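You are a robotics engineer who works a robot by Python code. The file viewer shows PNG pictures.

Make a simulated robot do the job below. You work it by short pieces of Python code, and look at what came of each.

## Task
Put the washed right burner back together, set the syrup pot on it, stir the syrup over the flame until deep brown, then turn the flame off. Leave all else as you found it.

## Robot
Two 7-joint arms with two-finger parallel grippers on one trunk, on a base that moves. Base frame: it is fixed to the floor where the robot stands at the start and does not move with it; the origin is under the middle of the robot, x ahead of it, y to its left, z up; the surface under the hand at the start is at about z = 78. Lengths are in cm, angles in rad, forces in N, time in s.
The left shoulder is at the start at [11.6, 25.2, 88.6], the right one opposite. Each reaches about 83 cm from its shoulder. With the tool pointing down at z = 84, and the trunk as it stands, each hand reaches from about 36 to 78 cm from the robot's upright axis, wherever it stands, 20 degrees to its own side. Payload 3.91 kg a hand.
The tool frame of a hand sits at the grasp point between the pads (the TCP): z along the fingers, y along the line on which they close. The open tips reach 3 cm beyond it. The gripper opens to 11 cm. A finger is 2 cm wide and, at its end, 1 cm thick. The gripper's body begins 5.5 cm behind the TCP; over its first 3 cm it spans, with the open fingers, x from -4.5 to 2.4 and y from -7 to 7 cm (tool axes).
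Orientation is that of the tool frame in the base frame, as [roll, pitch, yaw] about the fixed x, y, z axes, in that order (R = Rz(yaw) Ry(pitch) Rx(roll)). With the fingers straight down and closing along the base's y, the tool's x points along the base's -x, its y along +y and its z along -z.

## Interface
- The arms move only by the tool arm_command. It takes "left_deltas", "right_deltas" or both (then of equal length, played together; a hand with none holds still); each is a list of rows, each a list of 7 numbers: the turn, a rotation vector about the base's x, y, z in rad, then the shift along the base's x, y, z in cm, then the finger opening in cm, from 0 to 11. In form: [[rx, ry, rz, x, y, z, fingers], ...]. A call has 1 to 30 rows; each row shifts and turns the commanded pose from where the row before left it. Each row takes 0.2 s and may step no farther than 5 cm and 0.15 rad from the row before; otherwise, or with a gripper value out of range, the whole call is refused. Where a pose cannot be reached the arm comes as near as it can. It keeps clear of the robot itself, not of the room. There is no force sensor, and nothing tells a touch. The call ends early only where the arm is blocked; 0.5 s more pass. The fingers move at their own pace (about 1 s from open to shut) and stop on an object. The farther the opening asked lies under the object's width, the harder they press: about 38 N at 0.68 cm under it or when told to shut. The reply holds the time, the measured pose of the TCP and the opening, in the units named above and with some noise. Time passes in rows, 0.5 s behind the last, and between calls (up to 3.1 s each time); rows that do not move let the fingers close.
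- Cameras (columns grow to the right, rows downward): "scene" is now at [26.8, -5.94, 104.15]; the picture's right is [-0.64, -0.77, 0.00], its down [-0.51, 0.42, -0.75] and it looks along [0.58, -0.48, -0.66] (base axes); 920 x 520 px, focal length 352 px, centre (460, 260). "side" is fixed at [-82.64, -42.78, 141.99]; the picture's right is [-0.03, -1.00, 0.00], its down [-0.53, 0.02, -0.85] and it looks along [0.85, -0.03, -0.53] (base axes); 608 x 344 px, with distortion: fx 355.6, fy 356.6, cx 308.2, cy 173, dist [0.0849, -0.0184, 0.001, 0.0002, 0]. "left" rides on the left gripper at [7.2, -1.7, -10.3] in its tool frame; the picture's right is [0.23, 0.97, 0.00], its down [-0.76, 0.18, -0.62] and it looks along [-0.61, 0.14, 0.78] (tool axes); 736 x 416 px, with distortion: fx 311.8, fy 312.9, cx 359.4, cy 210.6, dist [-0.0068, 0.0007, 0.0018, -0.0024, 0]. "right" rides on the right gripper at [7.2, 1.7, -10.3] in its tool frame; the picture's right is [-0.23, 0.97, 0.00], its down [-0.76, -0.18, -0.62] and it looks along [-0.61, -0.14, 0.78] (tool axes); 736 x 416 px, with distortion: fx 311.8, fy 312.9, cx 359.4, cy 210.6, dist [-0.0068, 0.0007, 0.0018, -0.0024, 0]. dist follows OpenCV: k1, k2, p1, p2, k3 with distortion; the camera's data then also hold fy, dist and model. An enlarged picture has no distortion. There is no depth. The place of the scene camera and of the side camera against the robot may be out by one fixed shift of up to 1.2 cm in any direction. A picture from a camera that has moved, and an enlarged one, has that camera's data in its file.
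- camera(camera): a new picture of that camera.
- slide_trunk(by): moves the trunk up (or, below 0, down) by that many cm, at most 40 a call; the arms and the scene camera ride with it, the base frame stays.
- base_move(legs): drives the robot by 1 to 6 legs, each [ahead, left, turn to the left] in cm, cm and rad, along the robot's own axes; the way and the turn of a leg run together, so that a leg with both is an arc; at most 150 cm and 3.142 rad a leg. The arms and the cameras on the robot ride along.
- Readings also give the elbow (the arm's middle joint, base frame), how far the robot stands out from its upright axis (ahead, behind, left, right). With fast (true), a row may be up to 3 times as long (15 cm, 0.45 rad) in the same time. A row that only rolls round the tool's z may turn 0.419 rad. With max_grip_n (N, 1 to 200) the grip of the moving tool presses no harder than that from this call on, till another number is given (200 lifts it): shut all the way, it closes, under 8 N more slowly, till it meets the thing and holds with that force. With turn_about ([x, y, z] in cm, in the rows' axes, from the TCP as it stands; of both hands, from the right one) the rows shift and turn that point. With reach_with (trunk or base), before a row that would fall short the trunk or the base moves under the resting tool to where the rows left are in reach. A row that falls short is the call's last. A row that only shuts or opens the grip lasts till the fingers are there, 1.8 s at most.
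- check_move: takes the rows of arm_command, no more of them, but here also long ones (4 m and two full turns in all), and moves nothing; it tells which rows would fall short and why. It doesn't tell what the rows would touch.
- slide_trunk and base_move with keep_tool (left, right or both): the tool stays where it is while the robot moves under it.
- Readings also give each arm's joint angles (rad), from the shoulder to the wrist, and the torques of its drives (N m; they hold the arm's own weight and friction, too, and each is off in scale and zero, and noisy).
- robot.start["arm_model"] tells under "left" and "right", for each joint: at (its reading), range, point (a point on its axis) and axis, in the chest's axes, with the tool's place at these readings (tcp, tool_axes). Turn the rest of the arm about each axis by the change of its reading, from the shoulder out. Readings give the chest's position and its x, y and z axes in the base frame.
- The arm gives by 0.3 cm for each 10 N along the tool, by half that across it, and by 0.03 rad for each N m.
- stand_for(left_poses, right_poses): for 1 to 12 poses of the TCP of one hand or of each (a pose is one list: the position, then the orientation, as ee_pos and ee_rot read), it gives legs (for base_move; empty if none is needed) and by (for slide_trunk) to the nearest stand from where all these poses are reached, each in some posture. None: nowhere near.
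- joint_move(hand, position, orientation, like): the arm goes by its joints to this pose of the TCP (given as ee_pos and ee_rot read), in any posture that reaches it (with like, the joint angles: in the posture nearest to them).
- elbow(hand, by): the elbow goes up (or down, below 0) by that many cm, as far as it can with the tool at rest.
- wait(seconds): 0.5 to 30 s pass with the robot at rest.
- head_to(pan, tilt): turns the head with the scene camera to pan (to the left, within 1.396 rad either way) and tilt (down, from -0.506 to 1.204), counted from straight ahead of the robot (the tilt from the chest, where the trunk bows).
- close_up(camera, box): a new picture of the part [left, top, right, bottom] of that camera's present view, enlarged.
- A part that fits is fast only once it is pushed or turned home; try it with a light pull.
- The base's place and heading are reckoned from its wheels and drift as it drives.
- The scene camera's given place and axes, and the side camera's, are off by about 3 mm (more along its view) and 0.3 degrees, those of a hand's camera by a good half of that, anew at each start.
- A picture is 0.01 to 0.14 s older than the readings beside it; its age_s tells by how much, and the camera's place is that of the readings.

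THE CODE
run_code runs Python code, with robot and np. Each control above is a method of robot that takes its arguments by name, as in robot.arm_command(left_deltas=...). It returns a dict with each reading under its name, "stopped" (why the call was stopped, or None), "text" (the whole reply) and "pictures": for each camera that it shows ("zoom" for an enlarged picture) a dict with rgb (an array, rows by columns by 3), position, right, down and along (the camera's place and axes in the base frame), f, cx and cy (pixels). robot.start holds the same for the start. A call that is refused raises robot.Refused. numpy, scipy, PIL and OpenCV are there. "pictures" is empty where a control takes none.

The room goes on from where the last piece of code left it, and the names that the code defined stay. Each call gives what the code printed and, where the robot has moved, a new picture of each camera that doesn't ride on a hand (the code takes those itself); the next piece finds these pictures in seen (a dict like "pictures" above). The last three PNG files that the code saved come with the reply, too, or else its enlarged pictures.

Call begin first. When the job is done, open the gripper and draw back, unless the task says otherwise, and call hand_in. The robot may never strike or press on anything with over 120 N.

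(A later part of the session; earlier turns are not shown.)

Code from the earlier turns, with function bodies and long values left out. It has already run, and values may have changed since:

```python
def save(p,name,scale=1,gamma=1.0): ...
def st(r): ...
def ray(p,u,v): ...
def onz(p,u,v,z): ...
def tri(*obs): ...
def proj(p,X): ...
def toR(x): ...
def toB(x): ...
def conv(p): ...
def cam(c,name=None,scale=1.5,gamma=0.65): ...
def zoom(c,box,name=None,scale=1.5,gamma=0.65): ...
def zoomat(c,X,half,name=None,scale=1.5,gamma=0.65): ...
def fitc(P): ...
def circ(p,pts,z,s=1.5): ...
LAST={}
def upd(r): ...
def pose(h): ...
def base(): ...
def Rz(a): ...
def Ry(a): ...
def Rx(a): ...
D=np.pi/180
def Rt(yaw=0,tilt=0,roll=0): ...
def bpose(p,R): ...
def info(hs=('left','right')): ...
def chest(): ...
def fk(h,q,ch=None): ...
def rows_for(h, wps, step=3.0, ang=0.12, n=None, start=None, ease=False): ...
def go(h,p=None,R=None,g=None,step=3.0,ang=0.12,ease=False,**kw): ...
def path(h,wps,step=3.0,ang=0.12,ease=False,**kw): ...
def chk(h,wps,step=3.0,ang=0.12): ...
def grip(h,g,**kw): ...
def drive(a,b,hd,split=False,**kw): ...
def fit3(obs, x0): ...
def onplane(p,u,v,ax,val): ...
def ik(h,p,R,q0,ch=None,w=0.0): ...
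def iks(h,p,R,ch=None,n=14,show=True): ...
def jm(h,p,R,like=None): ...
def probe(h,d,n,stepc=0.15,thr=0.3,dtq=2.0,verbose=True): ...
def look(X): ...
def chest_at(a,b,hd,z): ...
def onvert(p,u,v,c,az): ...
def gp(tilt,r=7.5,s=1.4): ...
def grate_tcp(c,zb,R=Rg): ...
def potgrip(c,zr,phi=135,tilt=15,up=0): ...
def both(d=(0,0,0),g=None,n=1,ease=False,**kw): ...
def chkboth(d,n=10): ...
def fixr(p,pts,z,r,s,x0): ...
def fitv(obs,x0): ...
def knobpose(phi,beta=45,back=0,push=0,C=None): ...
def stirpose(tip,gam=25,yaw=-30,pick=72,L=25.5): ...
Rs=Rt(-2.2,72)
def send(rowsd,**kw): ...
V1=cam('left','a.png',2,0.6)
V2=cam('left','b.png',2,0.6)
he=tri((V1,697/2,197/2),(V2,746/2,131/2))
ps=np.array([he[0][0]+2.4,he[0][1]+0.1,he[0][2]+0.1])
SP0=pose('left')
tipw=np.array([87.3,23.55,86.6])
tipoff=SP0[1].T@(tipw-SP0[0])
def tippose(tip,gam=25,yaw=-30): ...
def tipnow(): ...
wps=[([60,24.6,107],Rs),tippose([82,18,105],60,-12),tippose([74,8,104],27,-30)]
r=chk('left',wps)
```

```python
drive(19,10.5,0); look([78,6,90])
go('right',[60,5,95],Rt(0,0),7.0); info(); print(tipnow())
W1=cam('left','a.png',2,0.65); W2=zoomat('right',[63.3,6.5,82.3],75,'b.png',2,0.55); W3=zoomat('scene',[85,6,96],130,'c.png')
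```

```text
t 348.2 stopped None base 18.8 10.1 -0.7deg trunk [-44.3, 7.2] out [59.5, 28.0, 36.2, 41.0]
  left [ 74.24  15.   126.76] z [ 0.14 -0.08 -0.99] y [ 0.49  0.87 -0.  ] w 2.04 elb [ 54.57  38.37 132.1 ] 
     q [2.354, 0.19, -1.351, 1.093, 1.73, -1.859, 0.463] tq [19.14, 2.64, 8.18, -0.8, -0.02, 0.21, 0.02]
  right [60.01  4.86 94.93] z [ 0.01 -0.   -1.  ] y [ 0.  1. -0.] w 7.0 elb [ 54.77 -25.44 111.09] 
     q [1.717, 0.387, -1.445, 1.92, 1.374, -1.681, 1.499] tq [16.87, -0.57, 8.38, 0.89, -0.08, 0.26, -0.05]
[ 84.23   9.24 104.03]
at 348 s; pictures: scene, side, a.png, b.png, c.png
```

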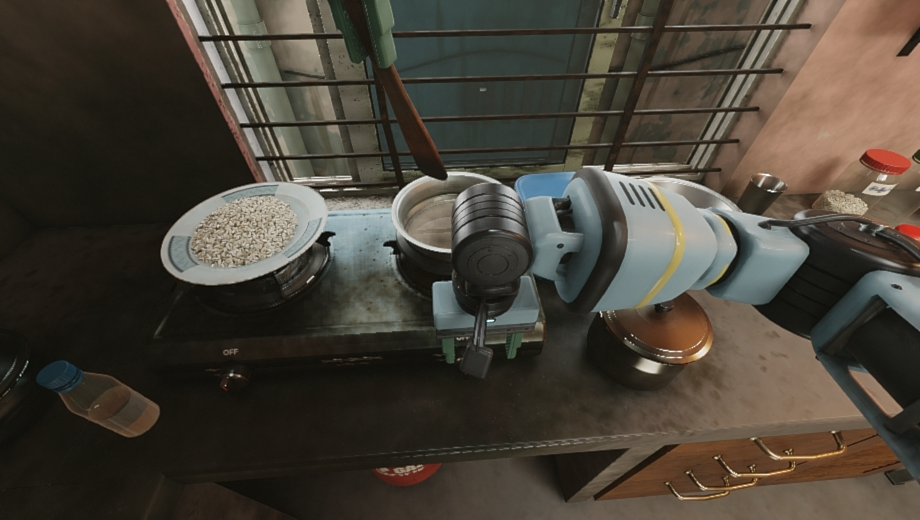

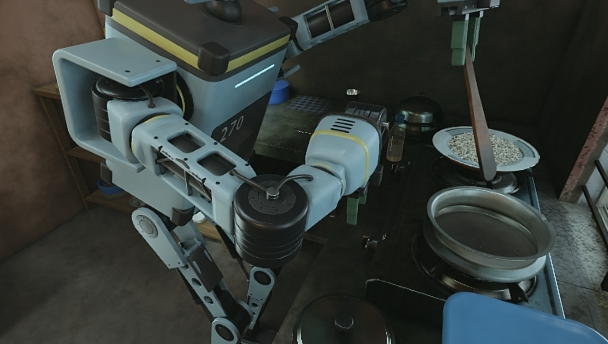

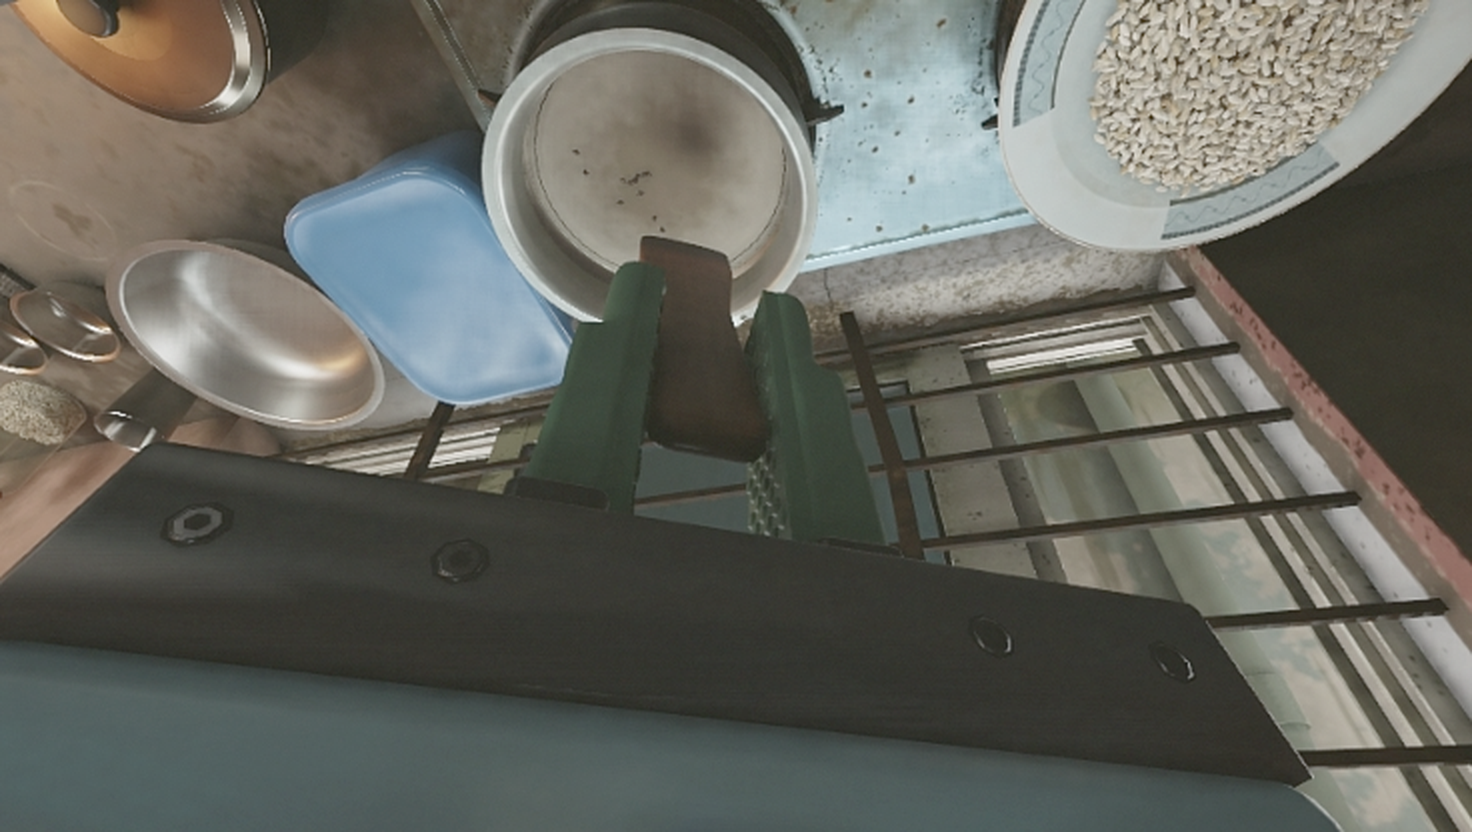

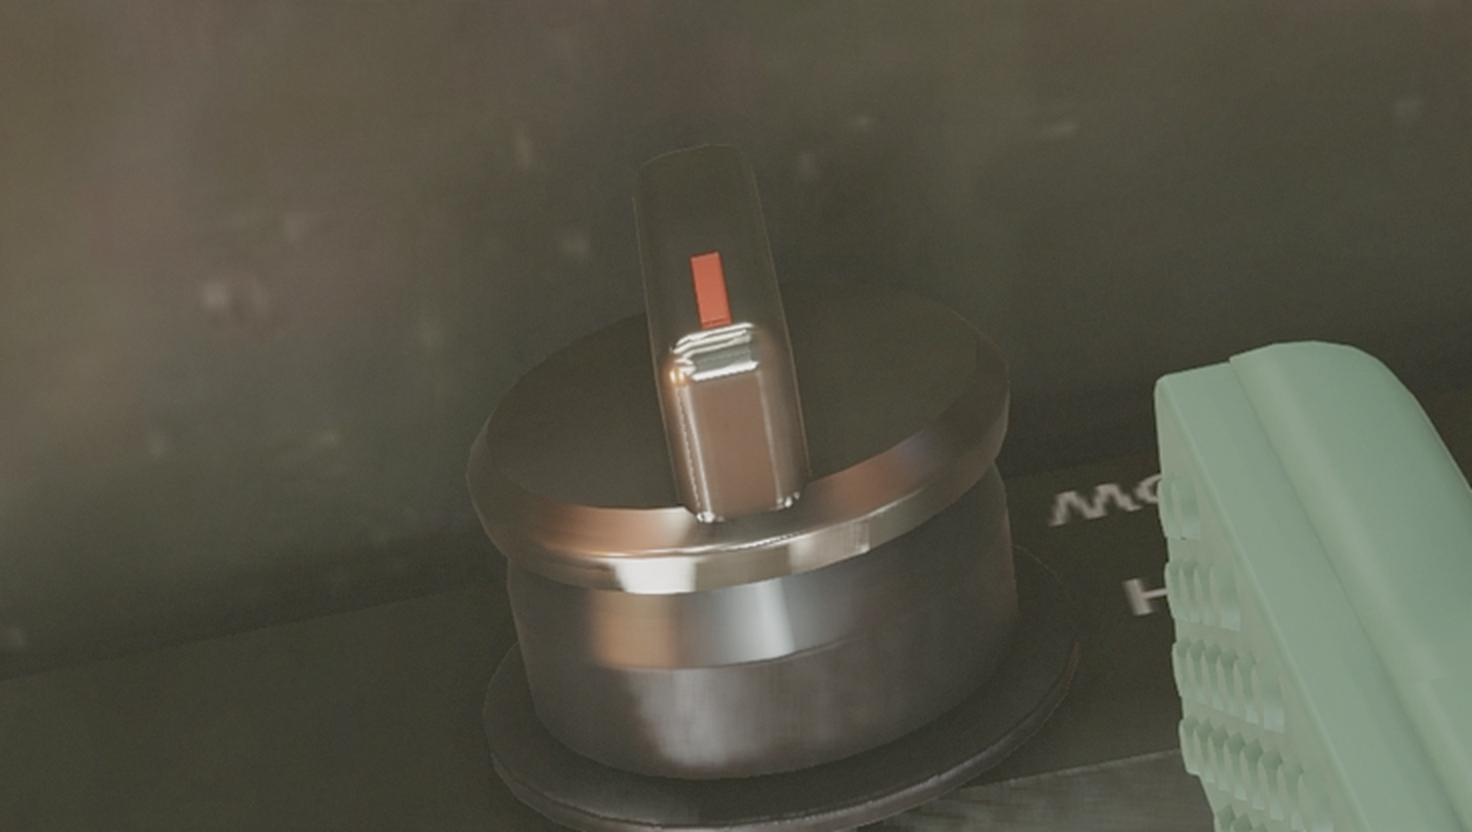

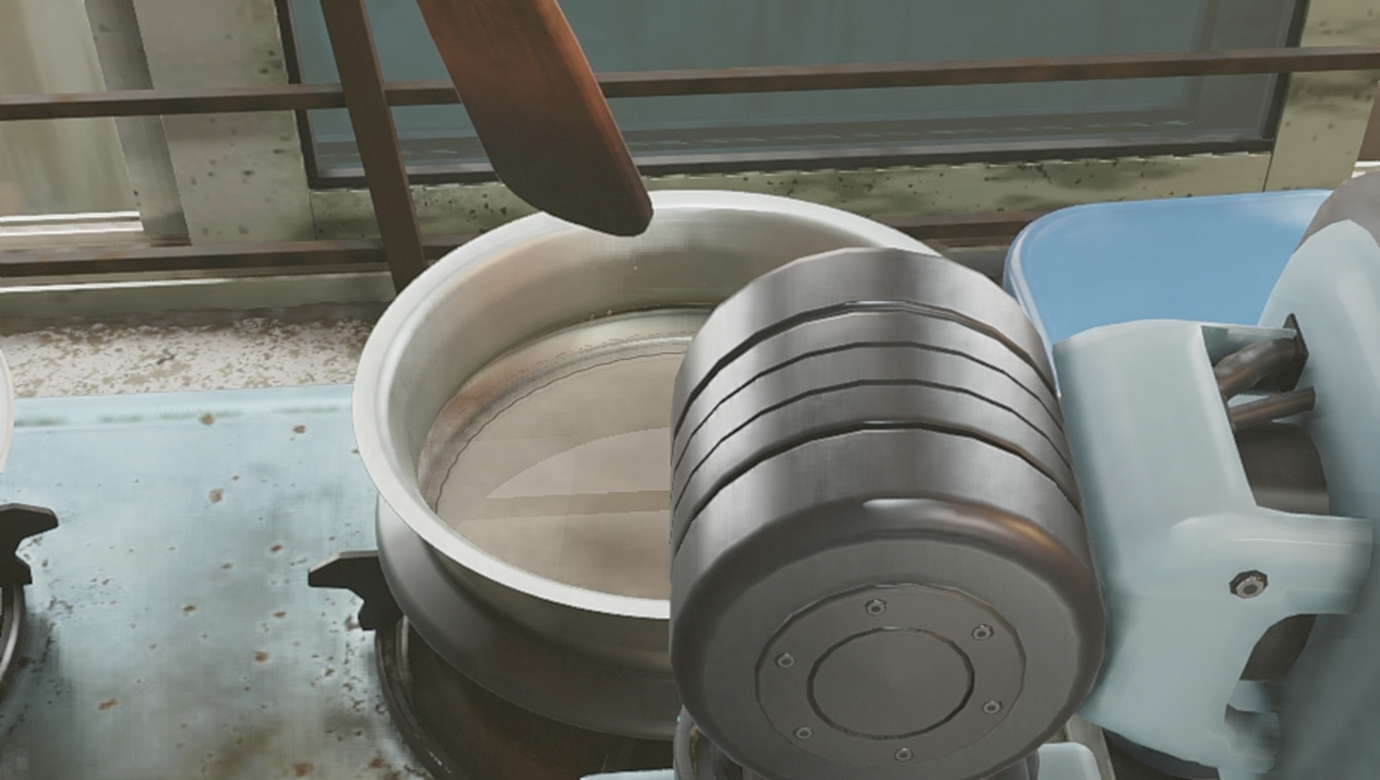

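```python
rw=[(481,170),(818,200),(640,27),(530,62),(760,78),(510,265),(790,280),(570,318)]
for z in (97.3,97.6): print(z,circ(W1,rw,z,2))
print('scene',circ(W3,[(352,400),(395,298),(520,220),(720,190),(900,235),(400,520),(530,598),(660,618)],97.1))
print('tip px pred',2*proj(W1,tipnow())[0],'obs (686,243)', 'tri',tri((W1,686/2,243/2),(W3,572/1.5,222/1.5)),tipnow())
print('knob mark',onz(W2,706/2,255/2,82.88),onz(W2,717/2,326/2,84.05))
PC=circ(W1,rw,97.5,2)[0]; print(PC)
go('left',*tippose([PC[0],PC[1],100]),step=2,ease=True); go('left',*tippose([PC[0],PC[1],92.2]),step=1.5,ease=True); print(tipnow()); info(['left'])
W4=cam('left','a.png',2,0.65); W5=zoom('side',[400,150,580,300],'b.png',2,0.55)
```

```text
97.3 (array([85.2 ,  5.72]), np.float64(11.284911583724602), np.float64(0.1742120383882657))
97.6 (array([85.05,  5.81]), np.float64(11.197091260116075), np.float64(0.1728563026809926))
scene (array([84.41,  6.11]), np.float64(10.920854921691188), np.float64(0.074438780088812))
tip px pred [686.68 246.75] obs (686,243) tri (array([ 84.15,   9.37, 103.54]), [0.23, 0.23]) [ 84.23   9.24 104.03]
knob mark [61.67  6.52 82.88] [61.73  6.51 84.05]
[85.1   5.78]
[85.29  5.85 92.1 ]
t 351.5 stopped None base 18.8 10.1 -0.7deg trunk [-44.3, 7.2] out [61.2, 28.0, 34.3, 41.1]
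  left [ 75.92  11.26 115.18] z [ 0.12 -0.06 -0.99] y [0.5  0.86 0.  ] w 2.04 elb [ 56.35  36.91 126.21] 
     q [2.157, 0.147, -1.417, 1.164, 1.623, -1.71, 0.518] tq [20.84, 2.62, 8.63, -0.36, -0.13, 0.13, 0.06]
at 352 s; pictures: scene, side, a.png, b.png
```

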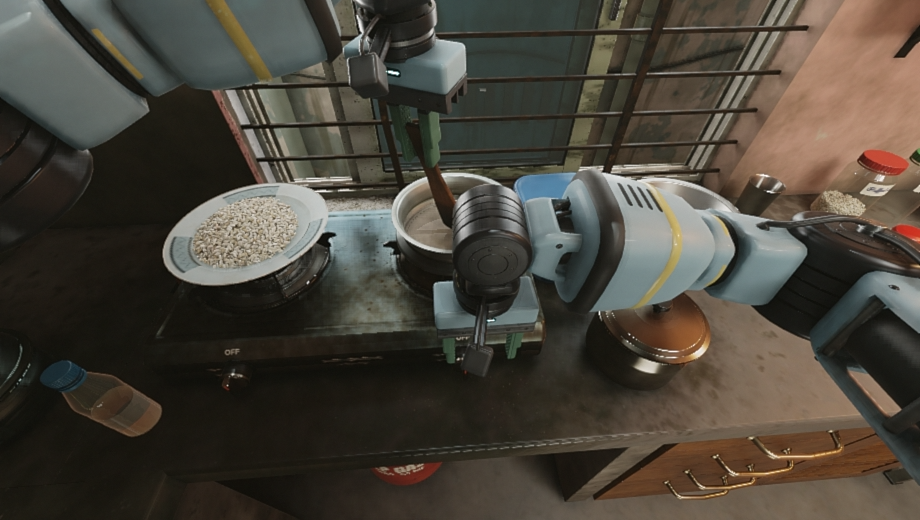

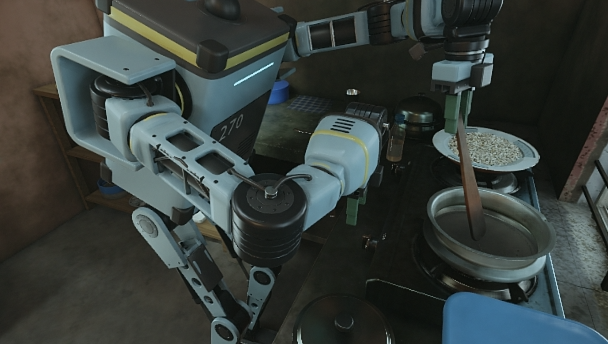

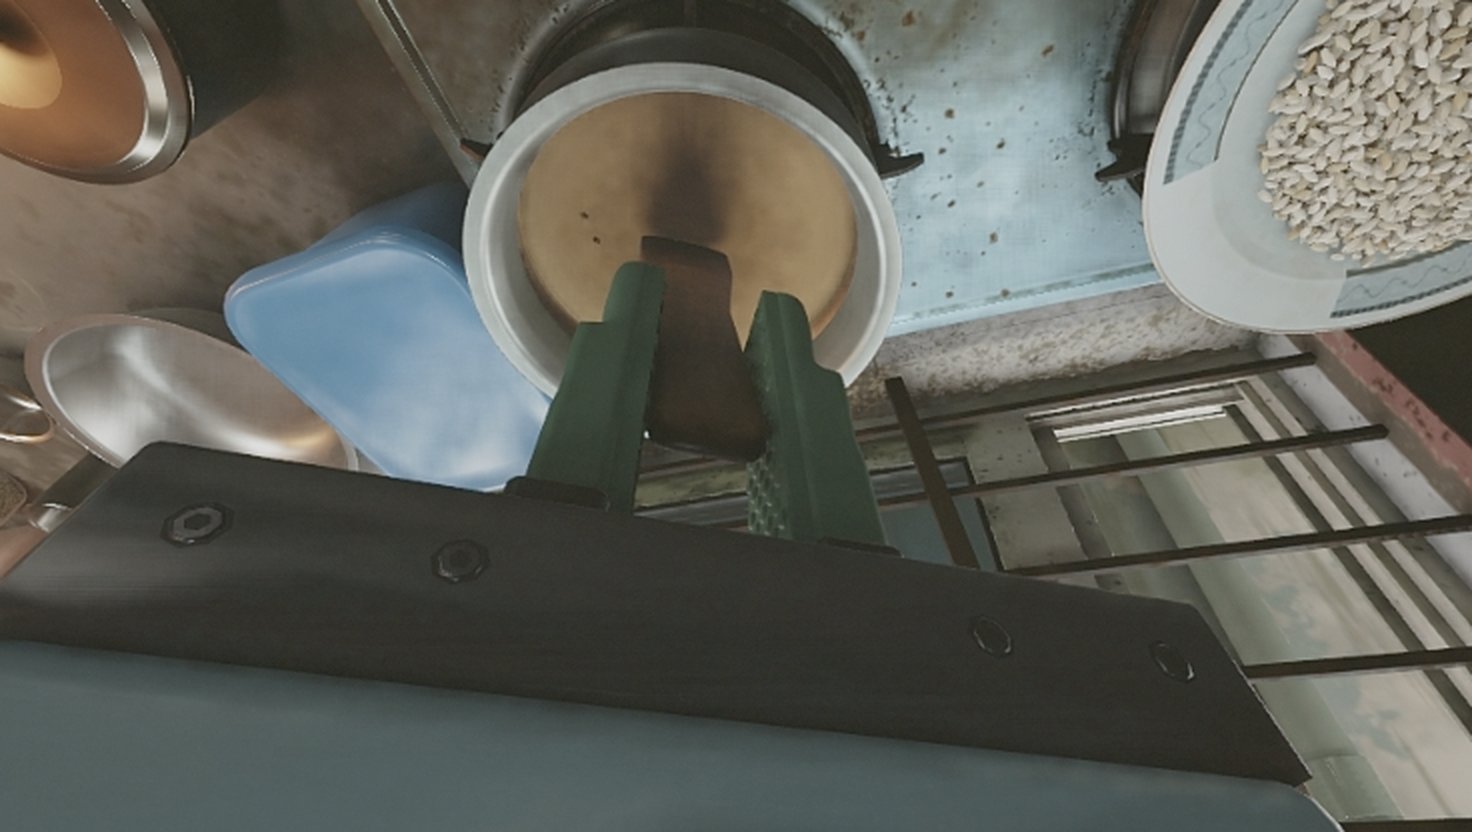

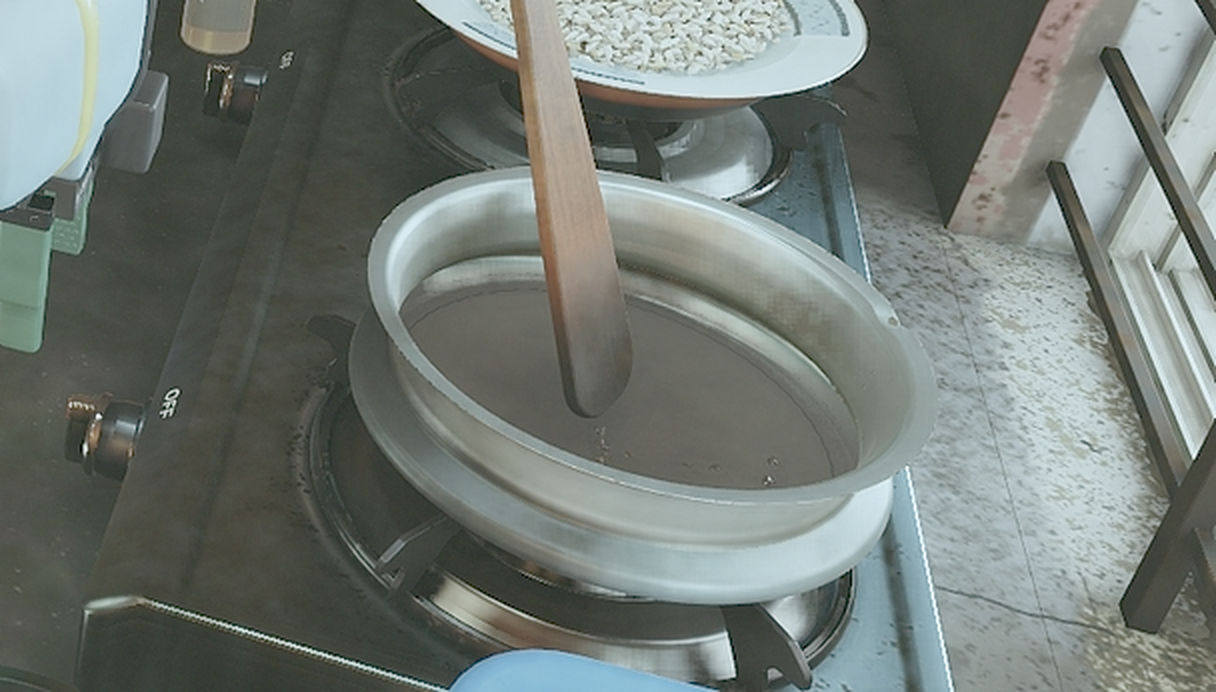

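```python
t0=np.array(LAST['left_joint torques'])
for i in range(14):
    send({'left':[[0,0,0,0,0,-0.15,0.0]]}); dt=np.array(LAST['left_joint torques'])-t0
    print(i,tipnow(),pose('left')[0][2].round(2),dt)
    if dt[0]<-1.3: break
W4=cam('left','a.png',2,0.65); W5=zoom('side',[400,150,580,300],'b.png',2,0.55)
```

```text
0 [85.3   5.79 92.11] 115.17 [-0.21 -0.36  0.15  0.11 -0.02  0.07  0.01]
1 [85.33  5.74 91.87] 114.93 [-0.02 -0.26  0.25 -0.03  0.06  0.03 -0.03]
2 [85.27  5.8  91.65] 114.73 [-0.1  -0.24  0.27  0.18  0.04  0.05 -0.02]
3 [85.3   5.81 91.6 ] 114.68 [ 0.01 -0.53  0.2  -0.17  0.03  0.01 -0.01]
4 [85.32  5.82 91.48] 114.54 [ 0.03 -0.32  0.25 -0.07  0.07 -0.01 -0.01]
5 [85.33  5.79 91.35] 114.41 [-0.12 -0.46  0.12  0.08  0.03  0.01 -0.02]
6 [85.32  5.9  91.07] 114.13 [-0.08 -1.03  0.15 -0.2   0.05  0.04  0.01]
7 [85.33  5.82 91.06] 114.12 [-0.78 -0.19 -0.12  0.17 -0.03  0.06  0.02]
8 [85.38  5.85 91.06] 114.09 [-2.3  -0.74 -0.48 -0.01  0.    0.12  0.03]
at 357 s; pictures: scene, side, a.png, b.png
```

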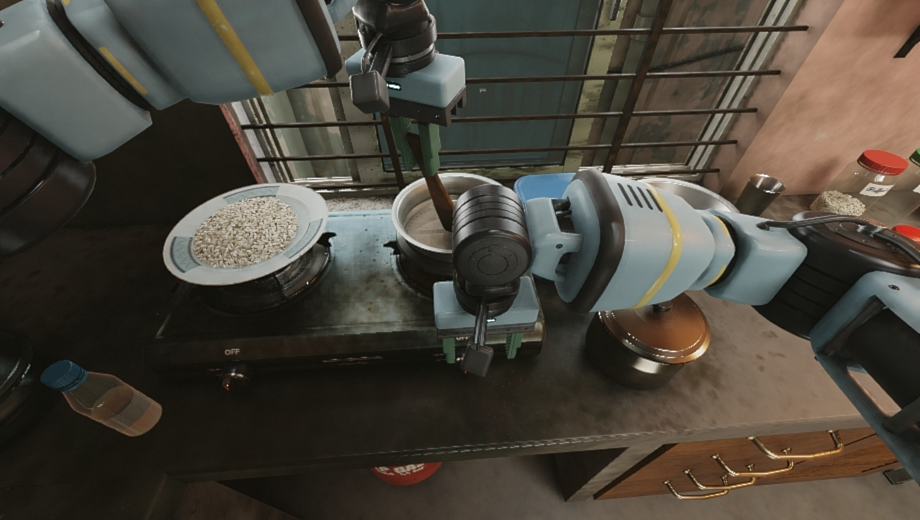

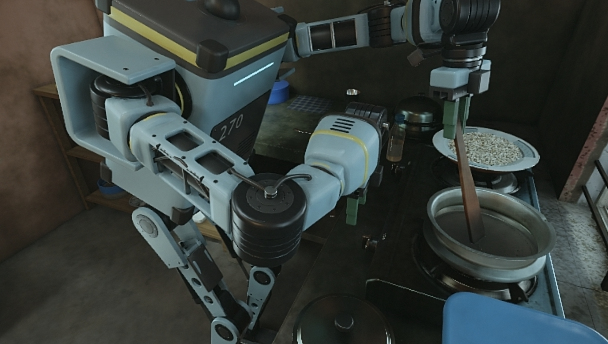

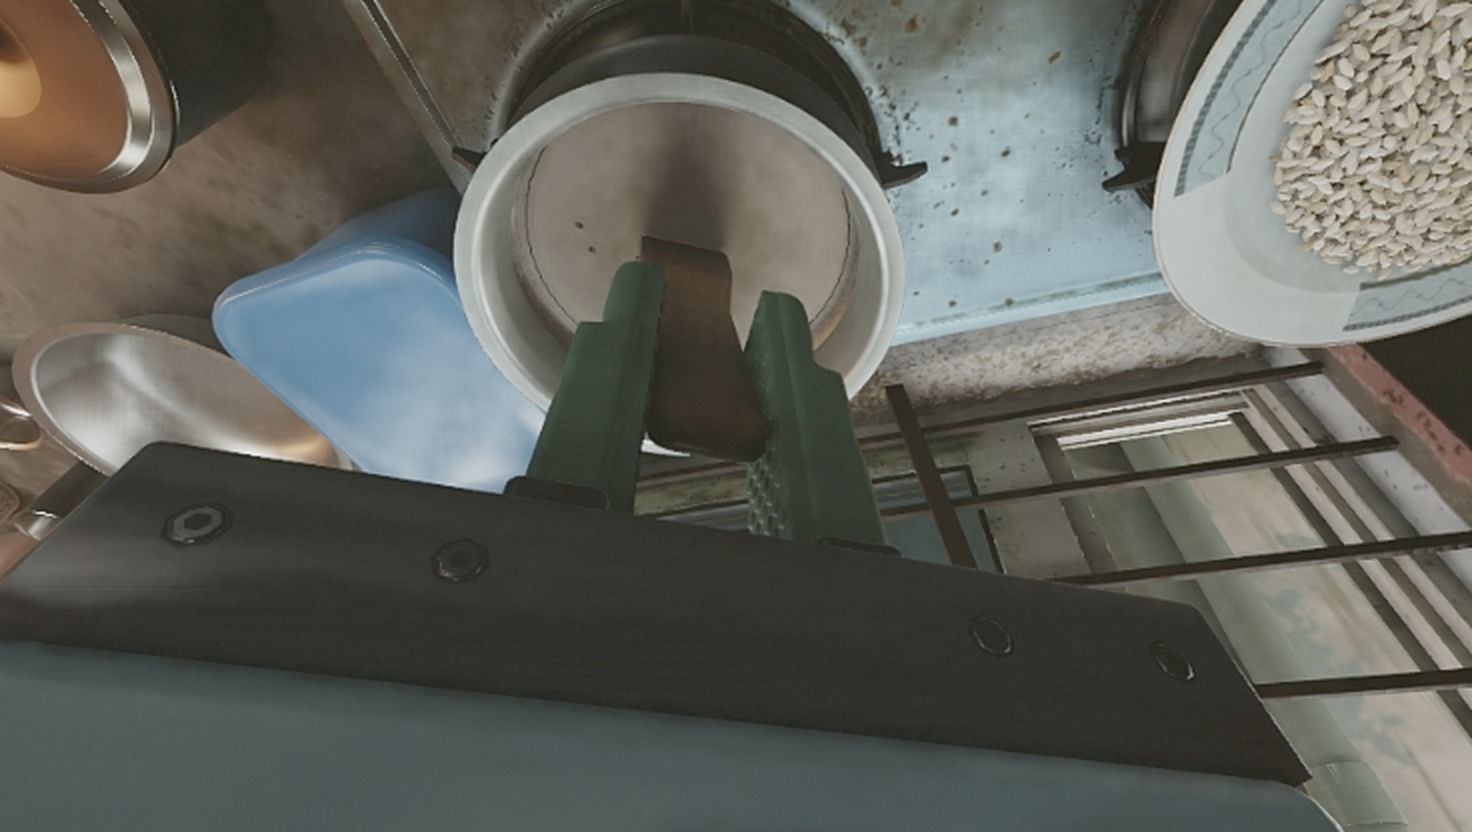

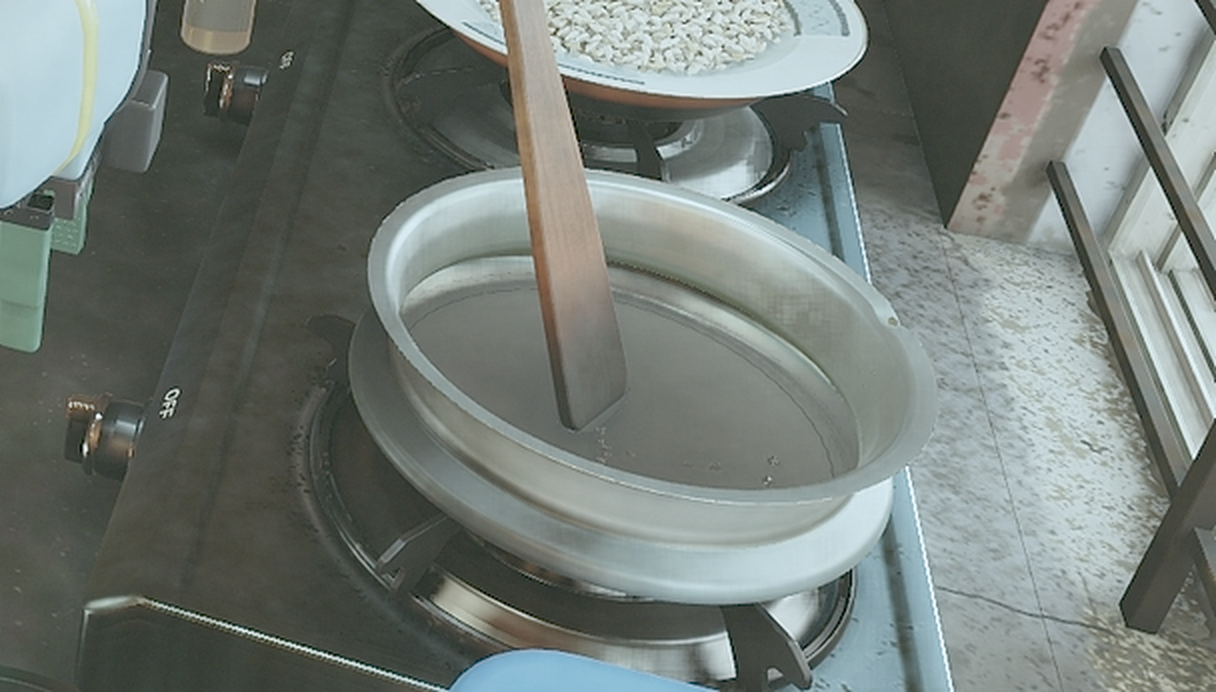

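```python
PC=np.array([85.15,5.95]); ZS=91.27; YAW=-30; TH=[0.0]
def spt(th,k=1.0):
    uv=np.array([0.9+5.4*k*np.cos(th),5.1*k*np.sin(th),0]); return np.r_[PC,ZS]+Rz(YAW*D)@uv
def stir_pts(n=30,cross=True):
    th=TH[0]; pts=[]; m=n-5 if cross else n
    for i in range(m): th+=2*np.pi/12; pts.append(spt(th))
    if cross:
        a=spt(th); th+=np.pi*1.0; b=spt(th); c=np.r_[PC,ZS]; nrm=np.cross([0,0,1.],b-a); nrm/=np.linalg.norm(nrm)
        for s in (0.15,0.38,0.62,0.85,1.0): pts.append(a+(b-a)*s-nrm*1.6*np.sin(2*np.pi*s))
    TH[0]=th; return pts
def stir_rows(n=30,cross=True):
    return rows_for('left',[tippose(p,25,YAW) for p in stir_pts(n,cross)],n=1)[0]
send({'left':[[0,0,0,0,0,0.4,0.0]]}); 
go('left',*tippose(spt(0)),step=1.5); print(tipnow())
ref=zoom('side',[400,150,580,300])
for k in range(2):
    rows=stir_rows(); t=LAST['t']; r=send({'left':rows}); print(LAST['t']-t,tipnow(),spt(TH[0]),LAST['left_joint torques'],list(r['pictures'].keys()))
X1=cam('left','a.png',2,0.8); X2=zoom('side',[400,150,580,300],'b.png',2,0.55); X3=zoomat('scene',[85,6,93],100,'c.png')
```

```text
[90.67  2.9  91.14]
6.5 [80.52  5.73 91.41] [80.6   5.63 91.27] [19.29, 1.45, 9.7, -1.42, 0.04, -0.02, -0.02] []
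6.5 [90.47  7.96 91.29] [90.48  7.97 91.27] [21.54, 2.0, 7.55, -0.04, -0.08, 0.2, 0.05] []
at 372 s; pictures: scene, side, a.png, b.png, c.png
```

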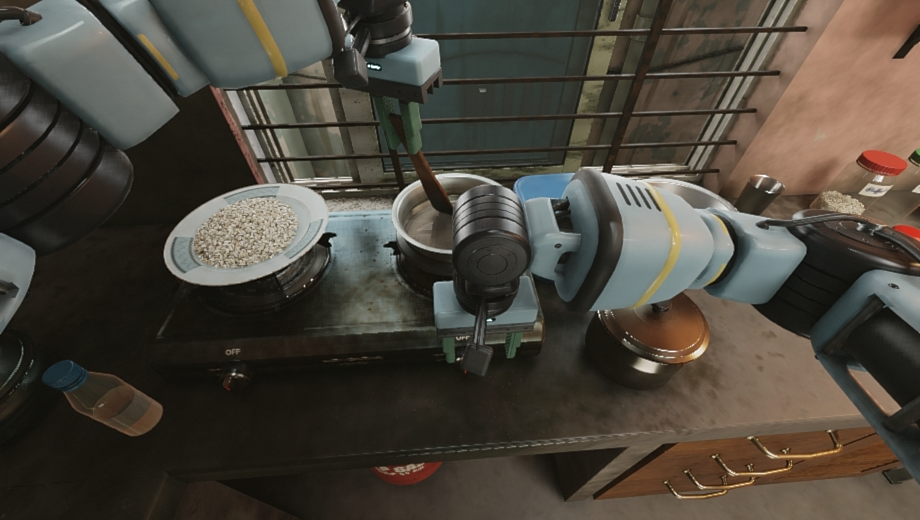

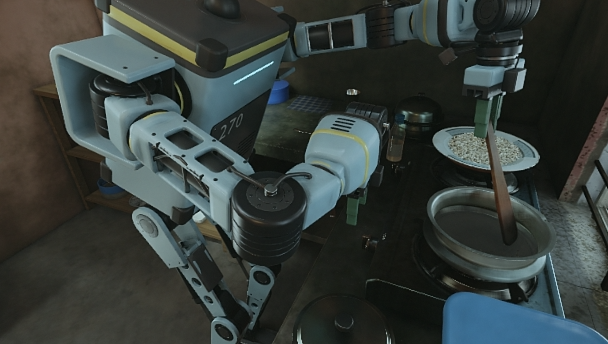

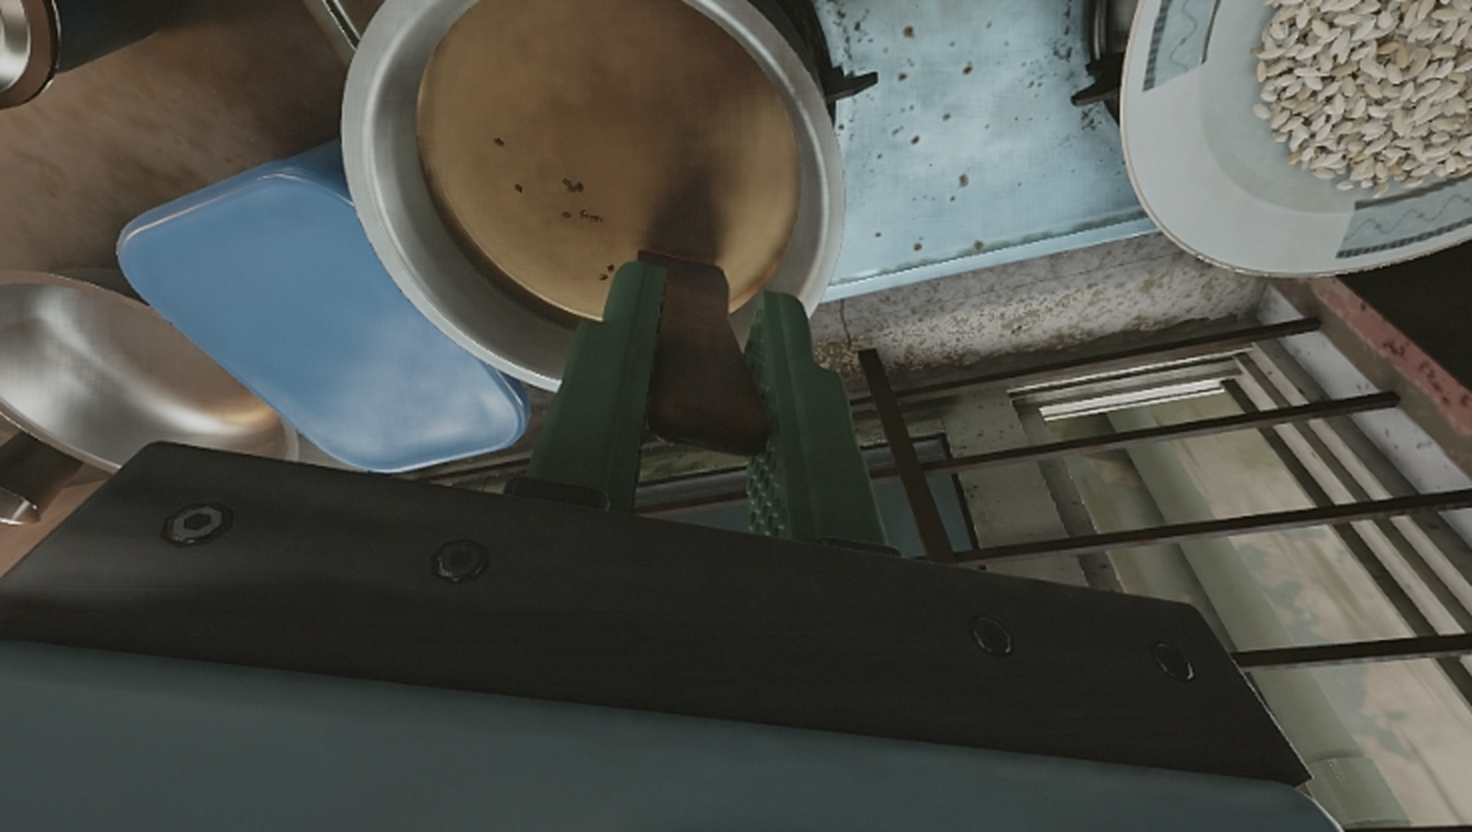

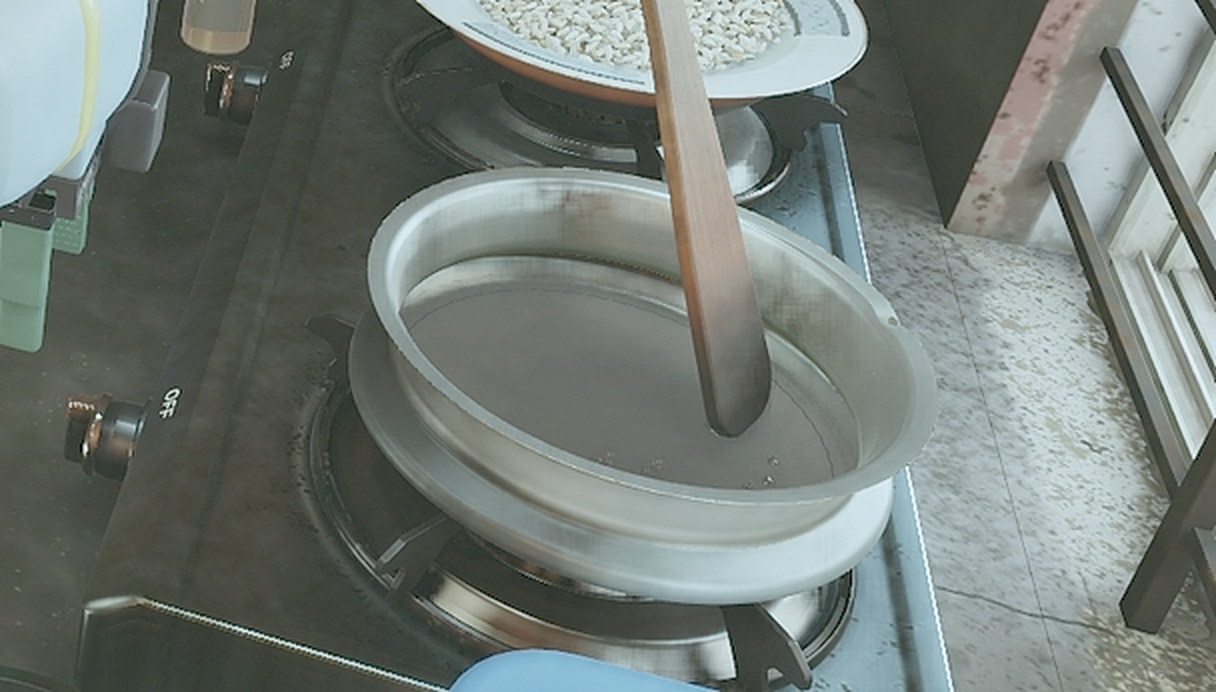

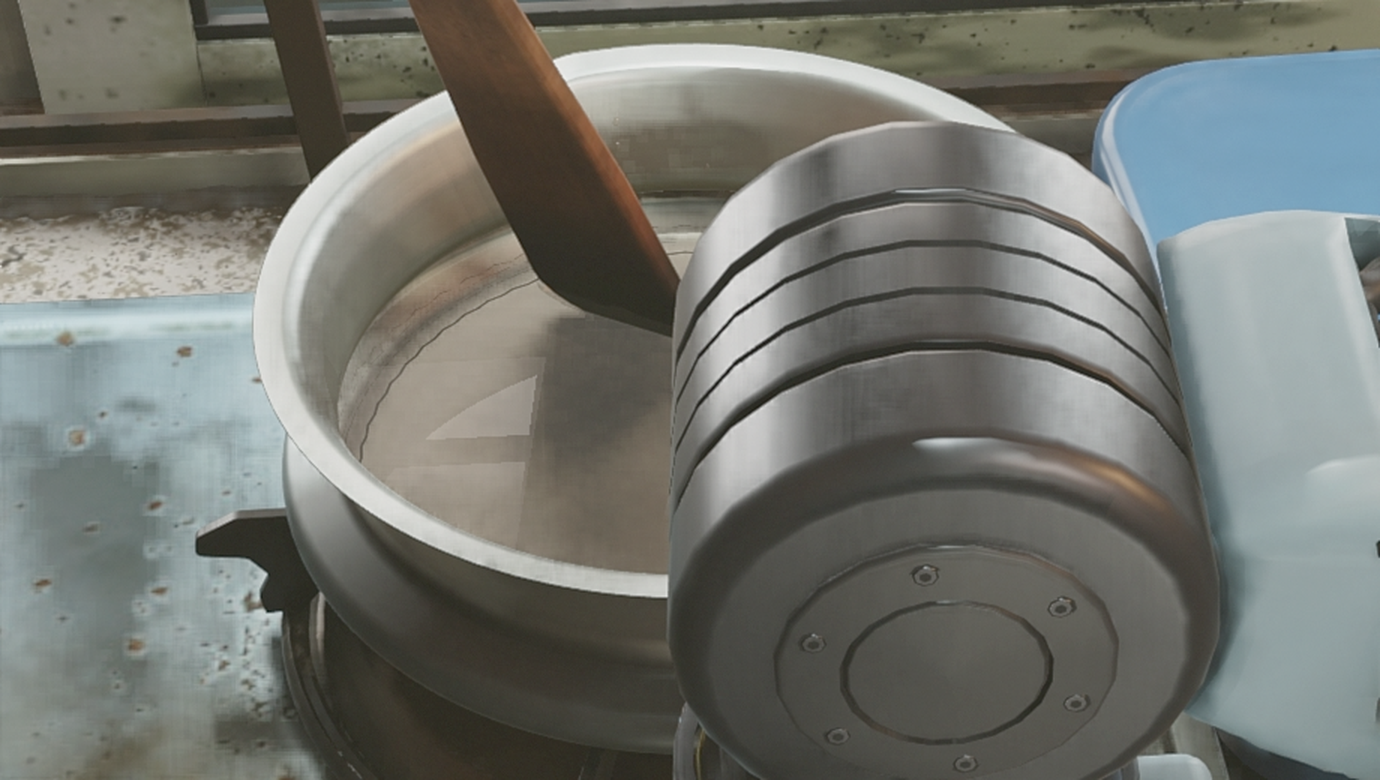

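```python
info()
L0=cam('left','l0.png',2)
S0=cam('scene','s0.png',1.5)
```

```text
t 371.5 stopped None base 18.8 10.1 -0.7deg trunk [-44.3, 7.2] out [66.5, 28.0, 32.4, 41.0]
  left [ 81.15  13.5  114.36] z [ 0.11 -0.07 -0.99] y [ 0.5   0.86 -0.  ] w 2.04 elb [ 56.55  34.43 125.78] 
     q [2.136, 0.086, -1.44, 0.887, 1.592, -1.679, 0.297] tq [21.54, 2.0, 7.55, -0.04, -0.08, 0.2, 0.05]
  right [59.98  4.91 94.92] z [-0. -0. -1.] y [ 0.  1. -0.] w 7.0 elb [ 54.3  -25.41 111.6 ] 
     q [1.707, 0.389, -1.457, 1.906, 1.377, -1.663, 1.487] tq [16.97, -1.01, 8.72, 0.52, -0.01, 0.17, -0.07]
at 372 s; pictures: l0.png, s0.png
```

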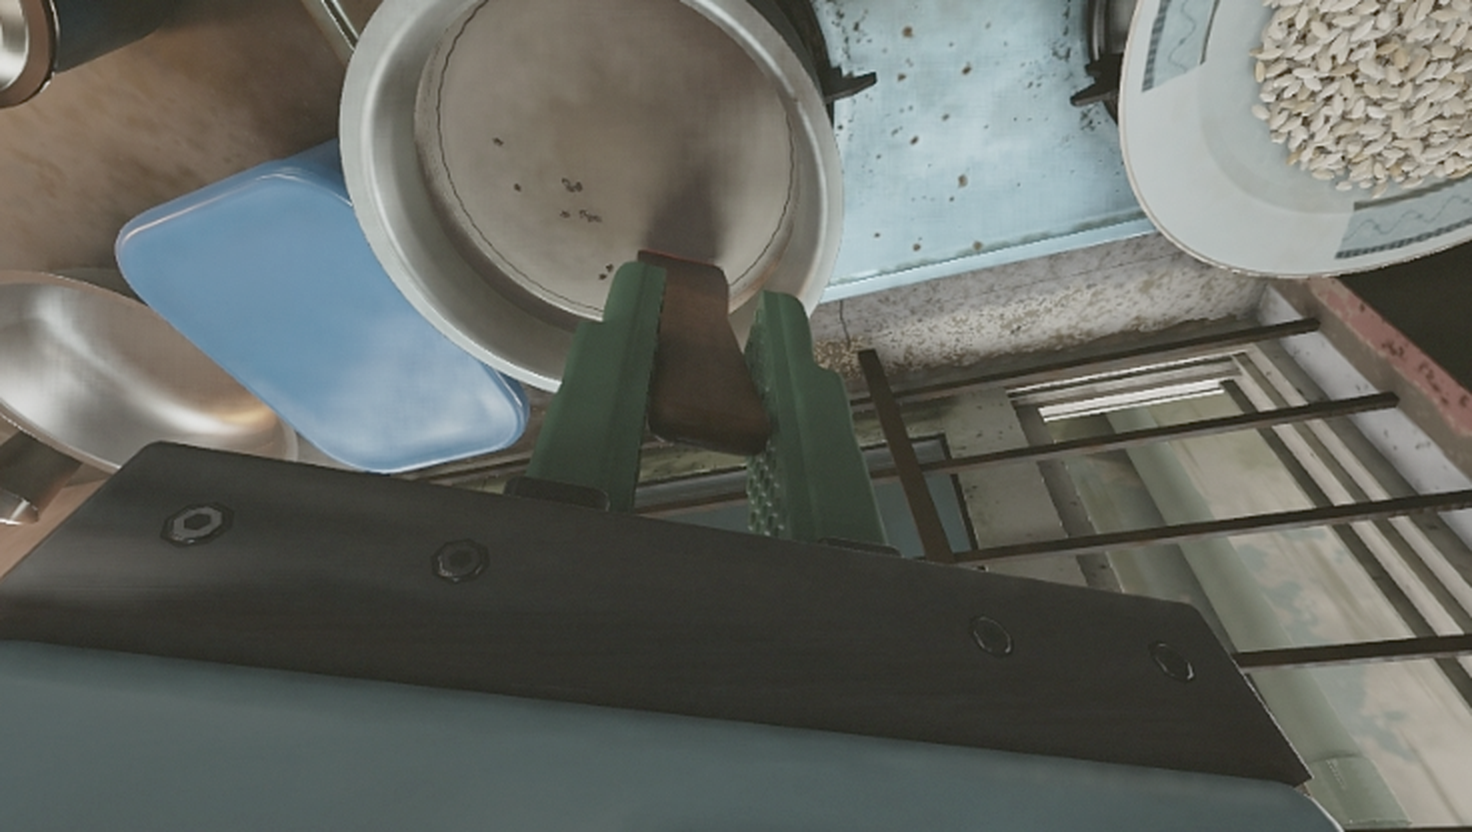

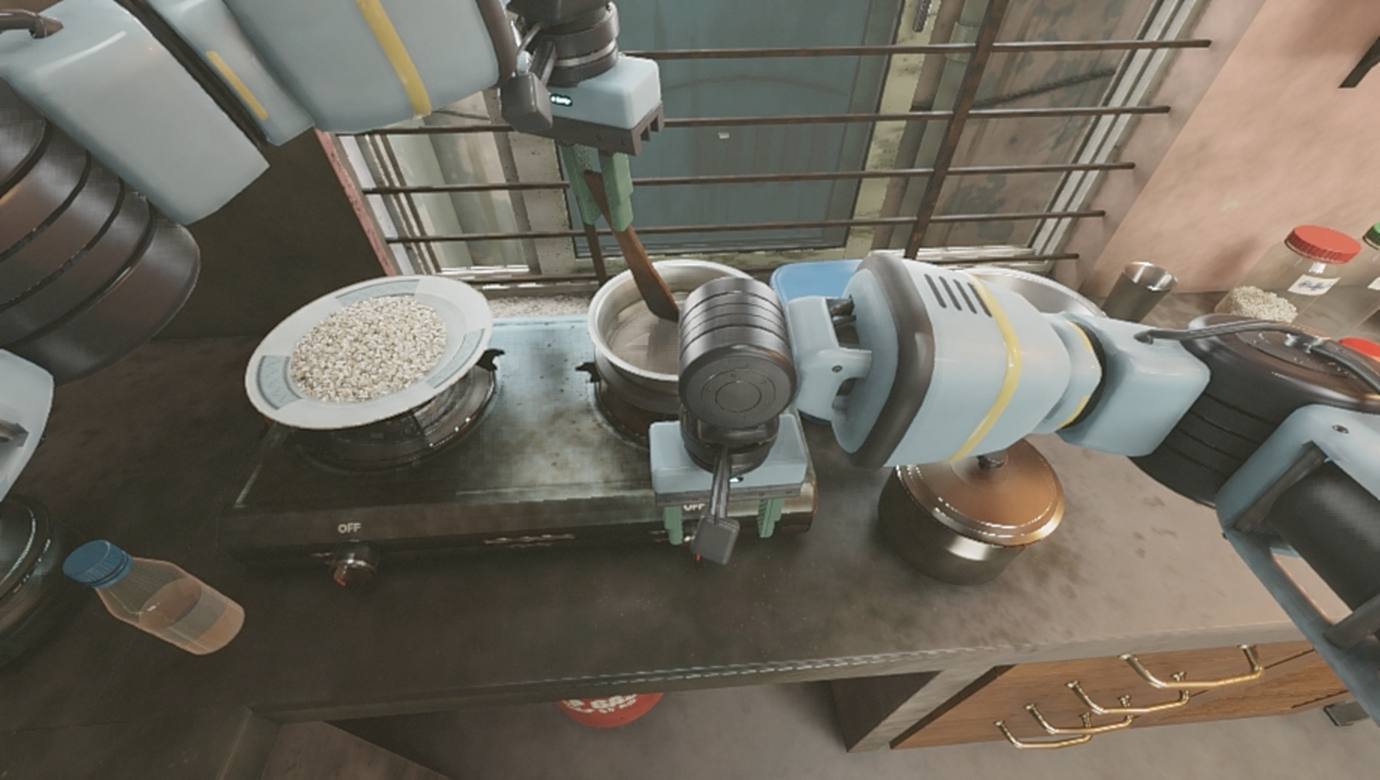

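```python
print(tipnow())
p,R=tippose([PC[0]-0.5,PC[1]+0.3,91.6],25,-30)
go('left',p,R,step=1.5,ease=True)
print(tipnow())
Z0=zoomat('left',tipnow(),90,'z0.png',1.5)
p,lag=probe('left',[0,0,-1],12,stepc=0.1,thr=0.3,dtq=1.3)
print(tipnow())
Z1=zoomat('left',tipnow(),90,'z1.png',1.5)
Z2=zoomat('scene',tipnow()+np.array([0,0,8]),110,'z2.png',1.5)
```

```text
[90.47  7.96 91.29]
[84.66  5.96 91.55]
1 [ 75.33  11.5  114.58] lag 0.07 [ 0.59 -0.75  0.12  0.27 -0.05 -0.05  0.05]
2 [ 75.4   11.61 114.48] lag 0.07 [ 0.38  0.04 -0.18  0.66 -0.07  0.03  0.07]
3 [ 75.22  11.55 114.3 ] lag -0.01 [ 0.55  0.13 -0.02  0.4  -0.07  0.01  0.03]
4 [ 75.45  11.64 114.24] lag 0.03 [ 0.2   0.2  -0.1   0.65 -0.1  -0.05  0.03]
5 [ 75.35  11.56 114.23] lag 0.12 [ 0.35 -0.09 -0.23  0.56 -0.05  0.04  0.08]
6 [ 75.48  11.55 113.95] lag -0.06 [ 0.48 -0.16 -0.18  0.69 -0.05  0.03  0.05]
7 [ 75.48  11.55 113.95] lag 0.04 [ 0.63 -0.33  0.02  0.3  -0.02 -0.02  0.01]
8 [ 75.56  11.45 113.8 ] lag -0.01 [ 0.13 -0.18  0.02  0.57 -0.05 -0.02  0.04]
9 [ 75.37  11.57 113.66] lag -0.05 [ 0.06 -0.32 -0.25  0.52 -0.12  0.04  0.08]
10 [ 75.35  11.59 113.64] lag 0.03 [-1.23 -0.34 -0.53  0.54 -0.18  0.06  0.04]
11 [ 75.33  11.53 113.62] lag 0.11 [-1.79 -0.4  -1.09  0.27 -0.04 -0.05  0.01]
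[84.77  5.95 90.61]
at 380 s; pictures: scene, side, z0.png, z1.png, z2.png
```

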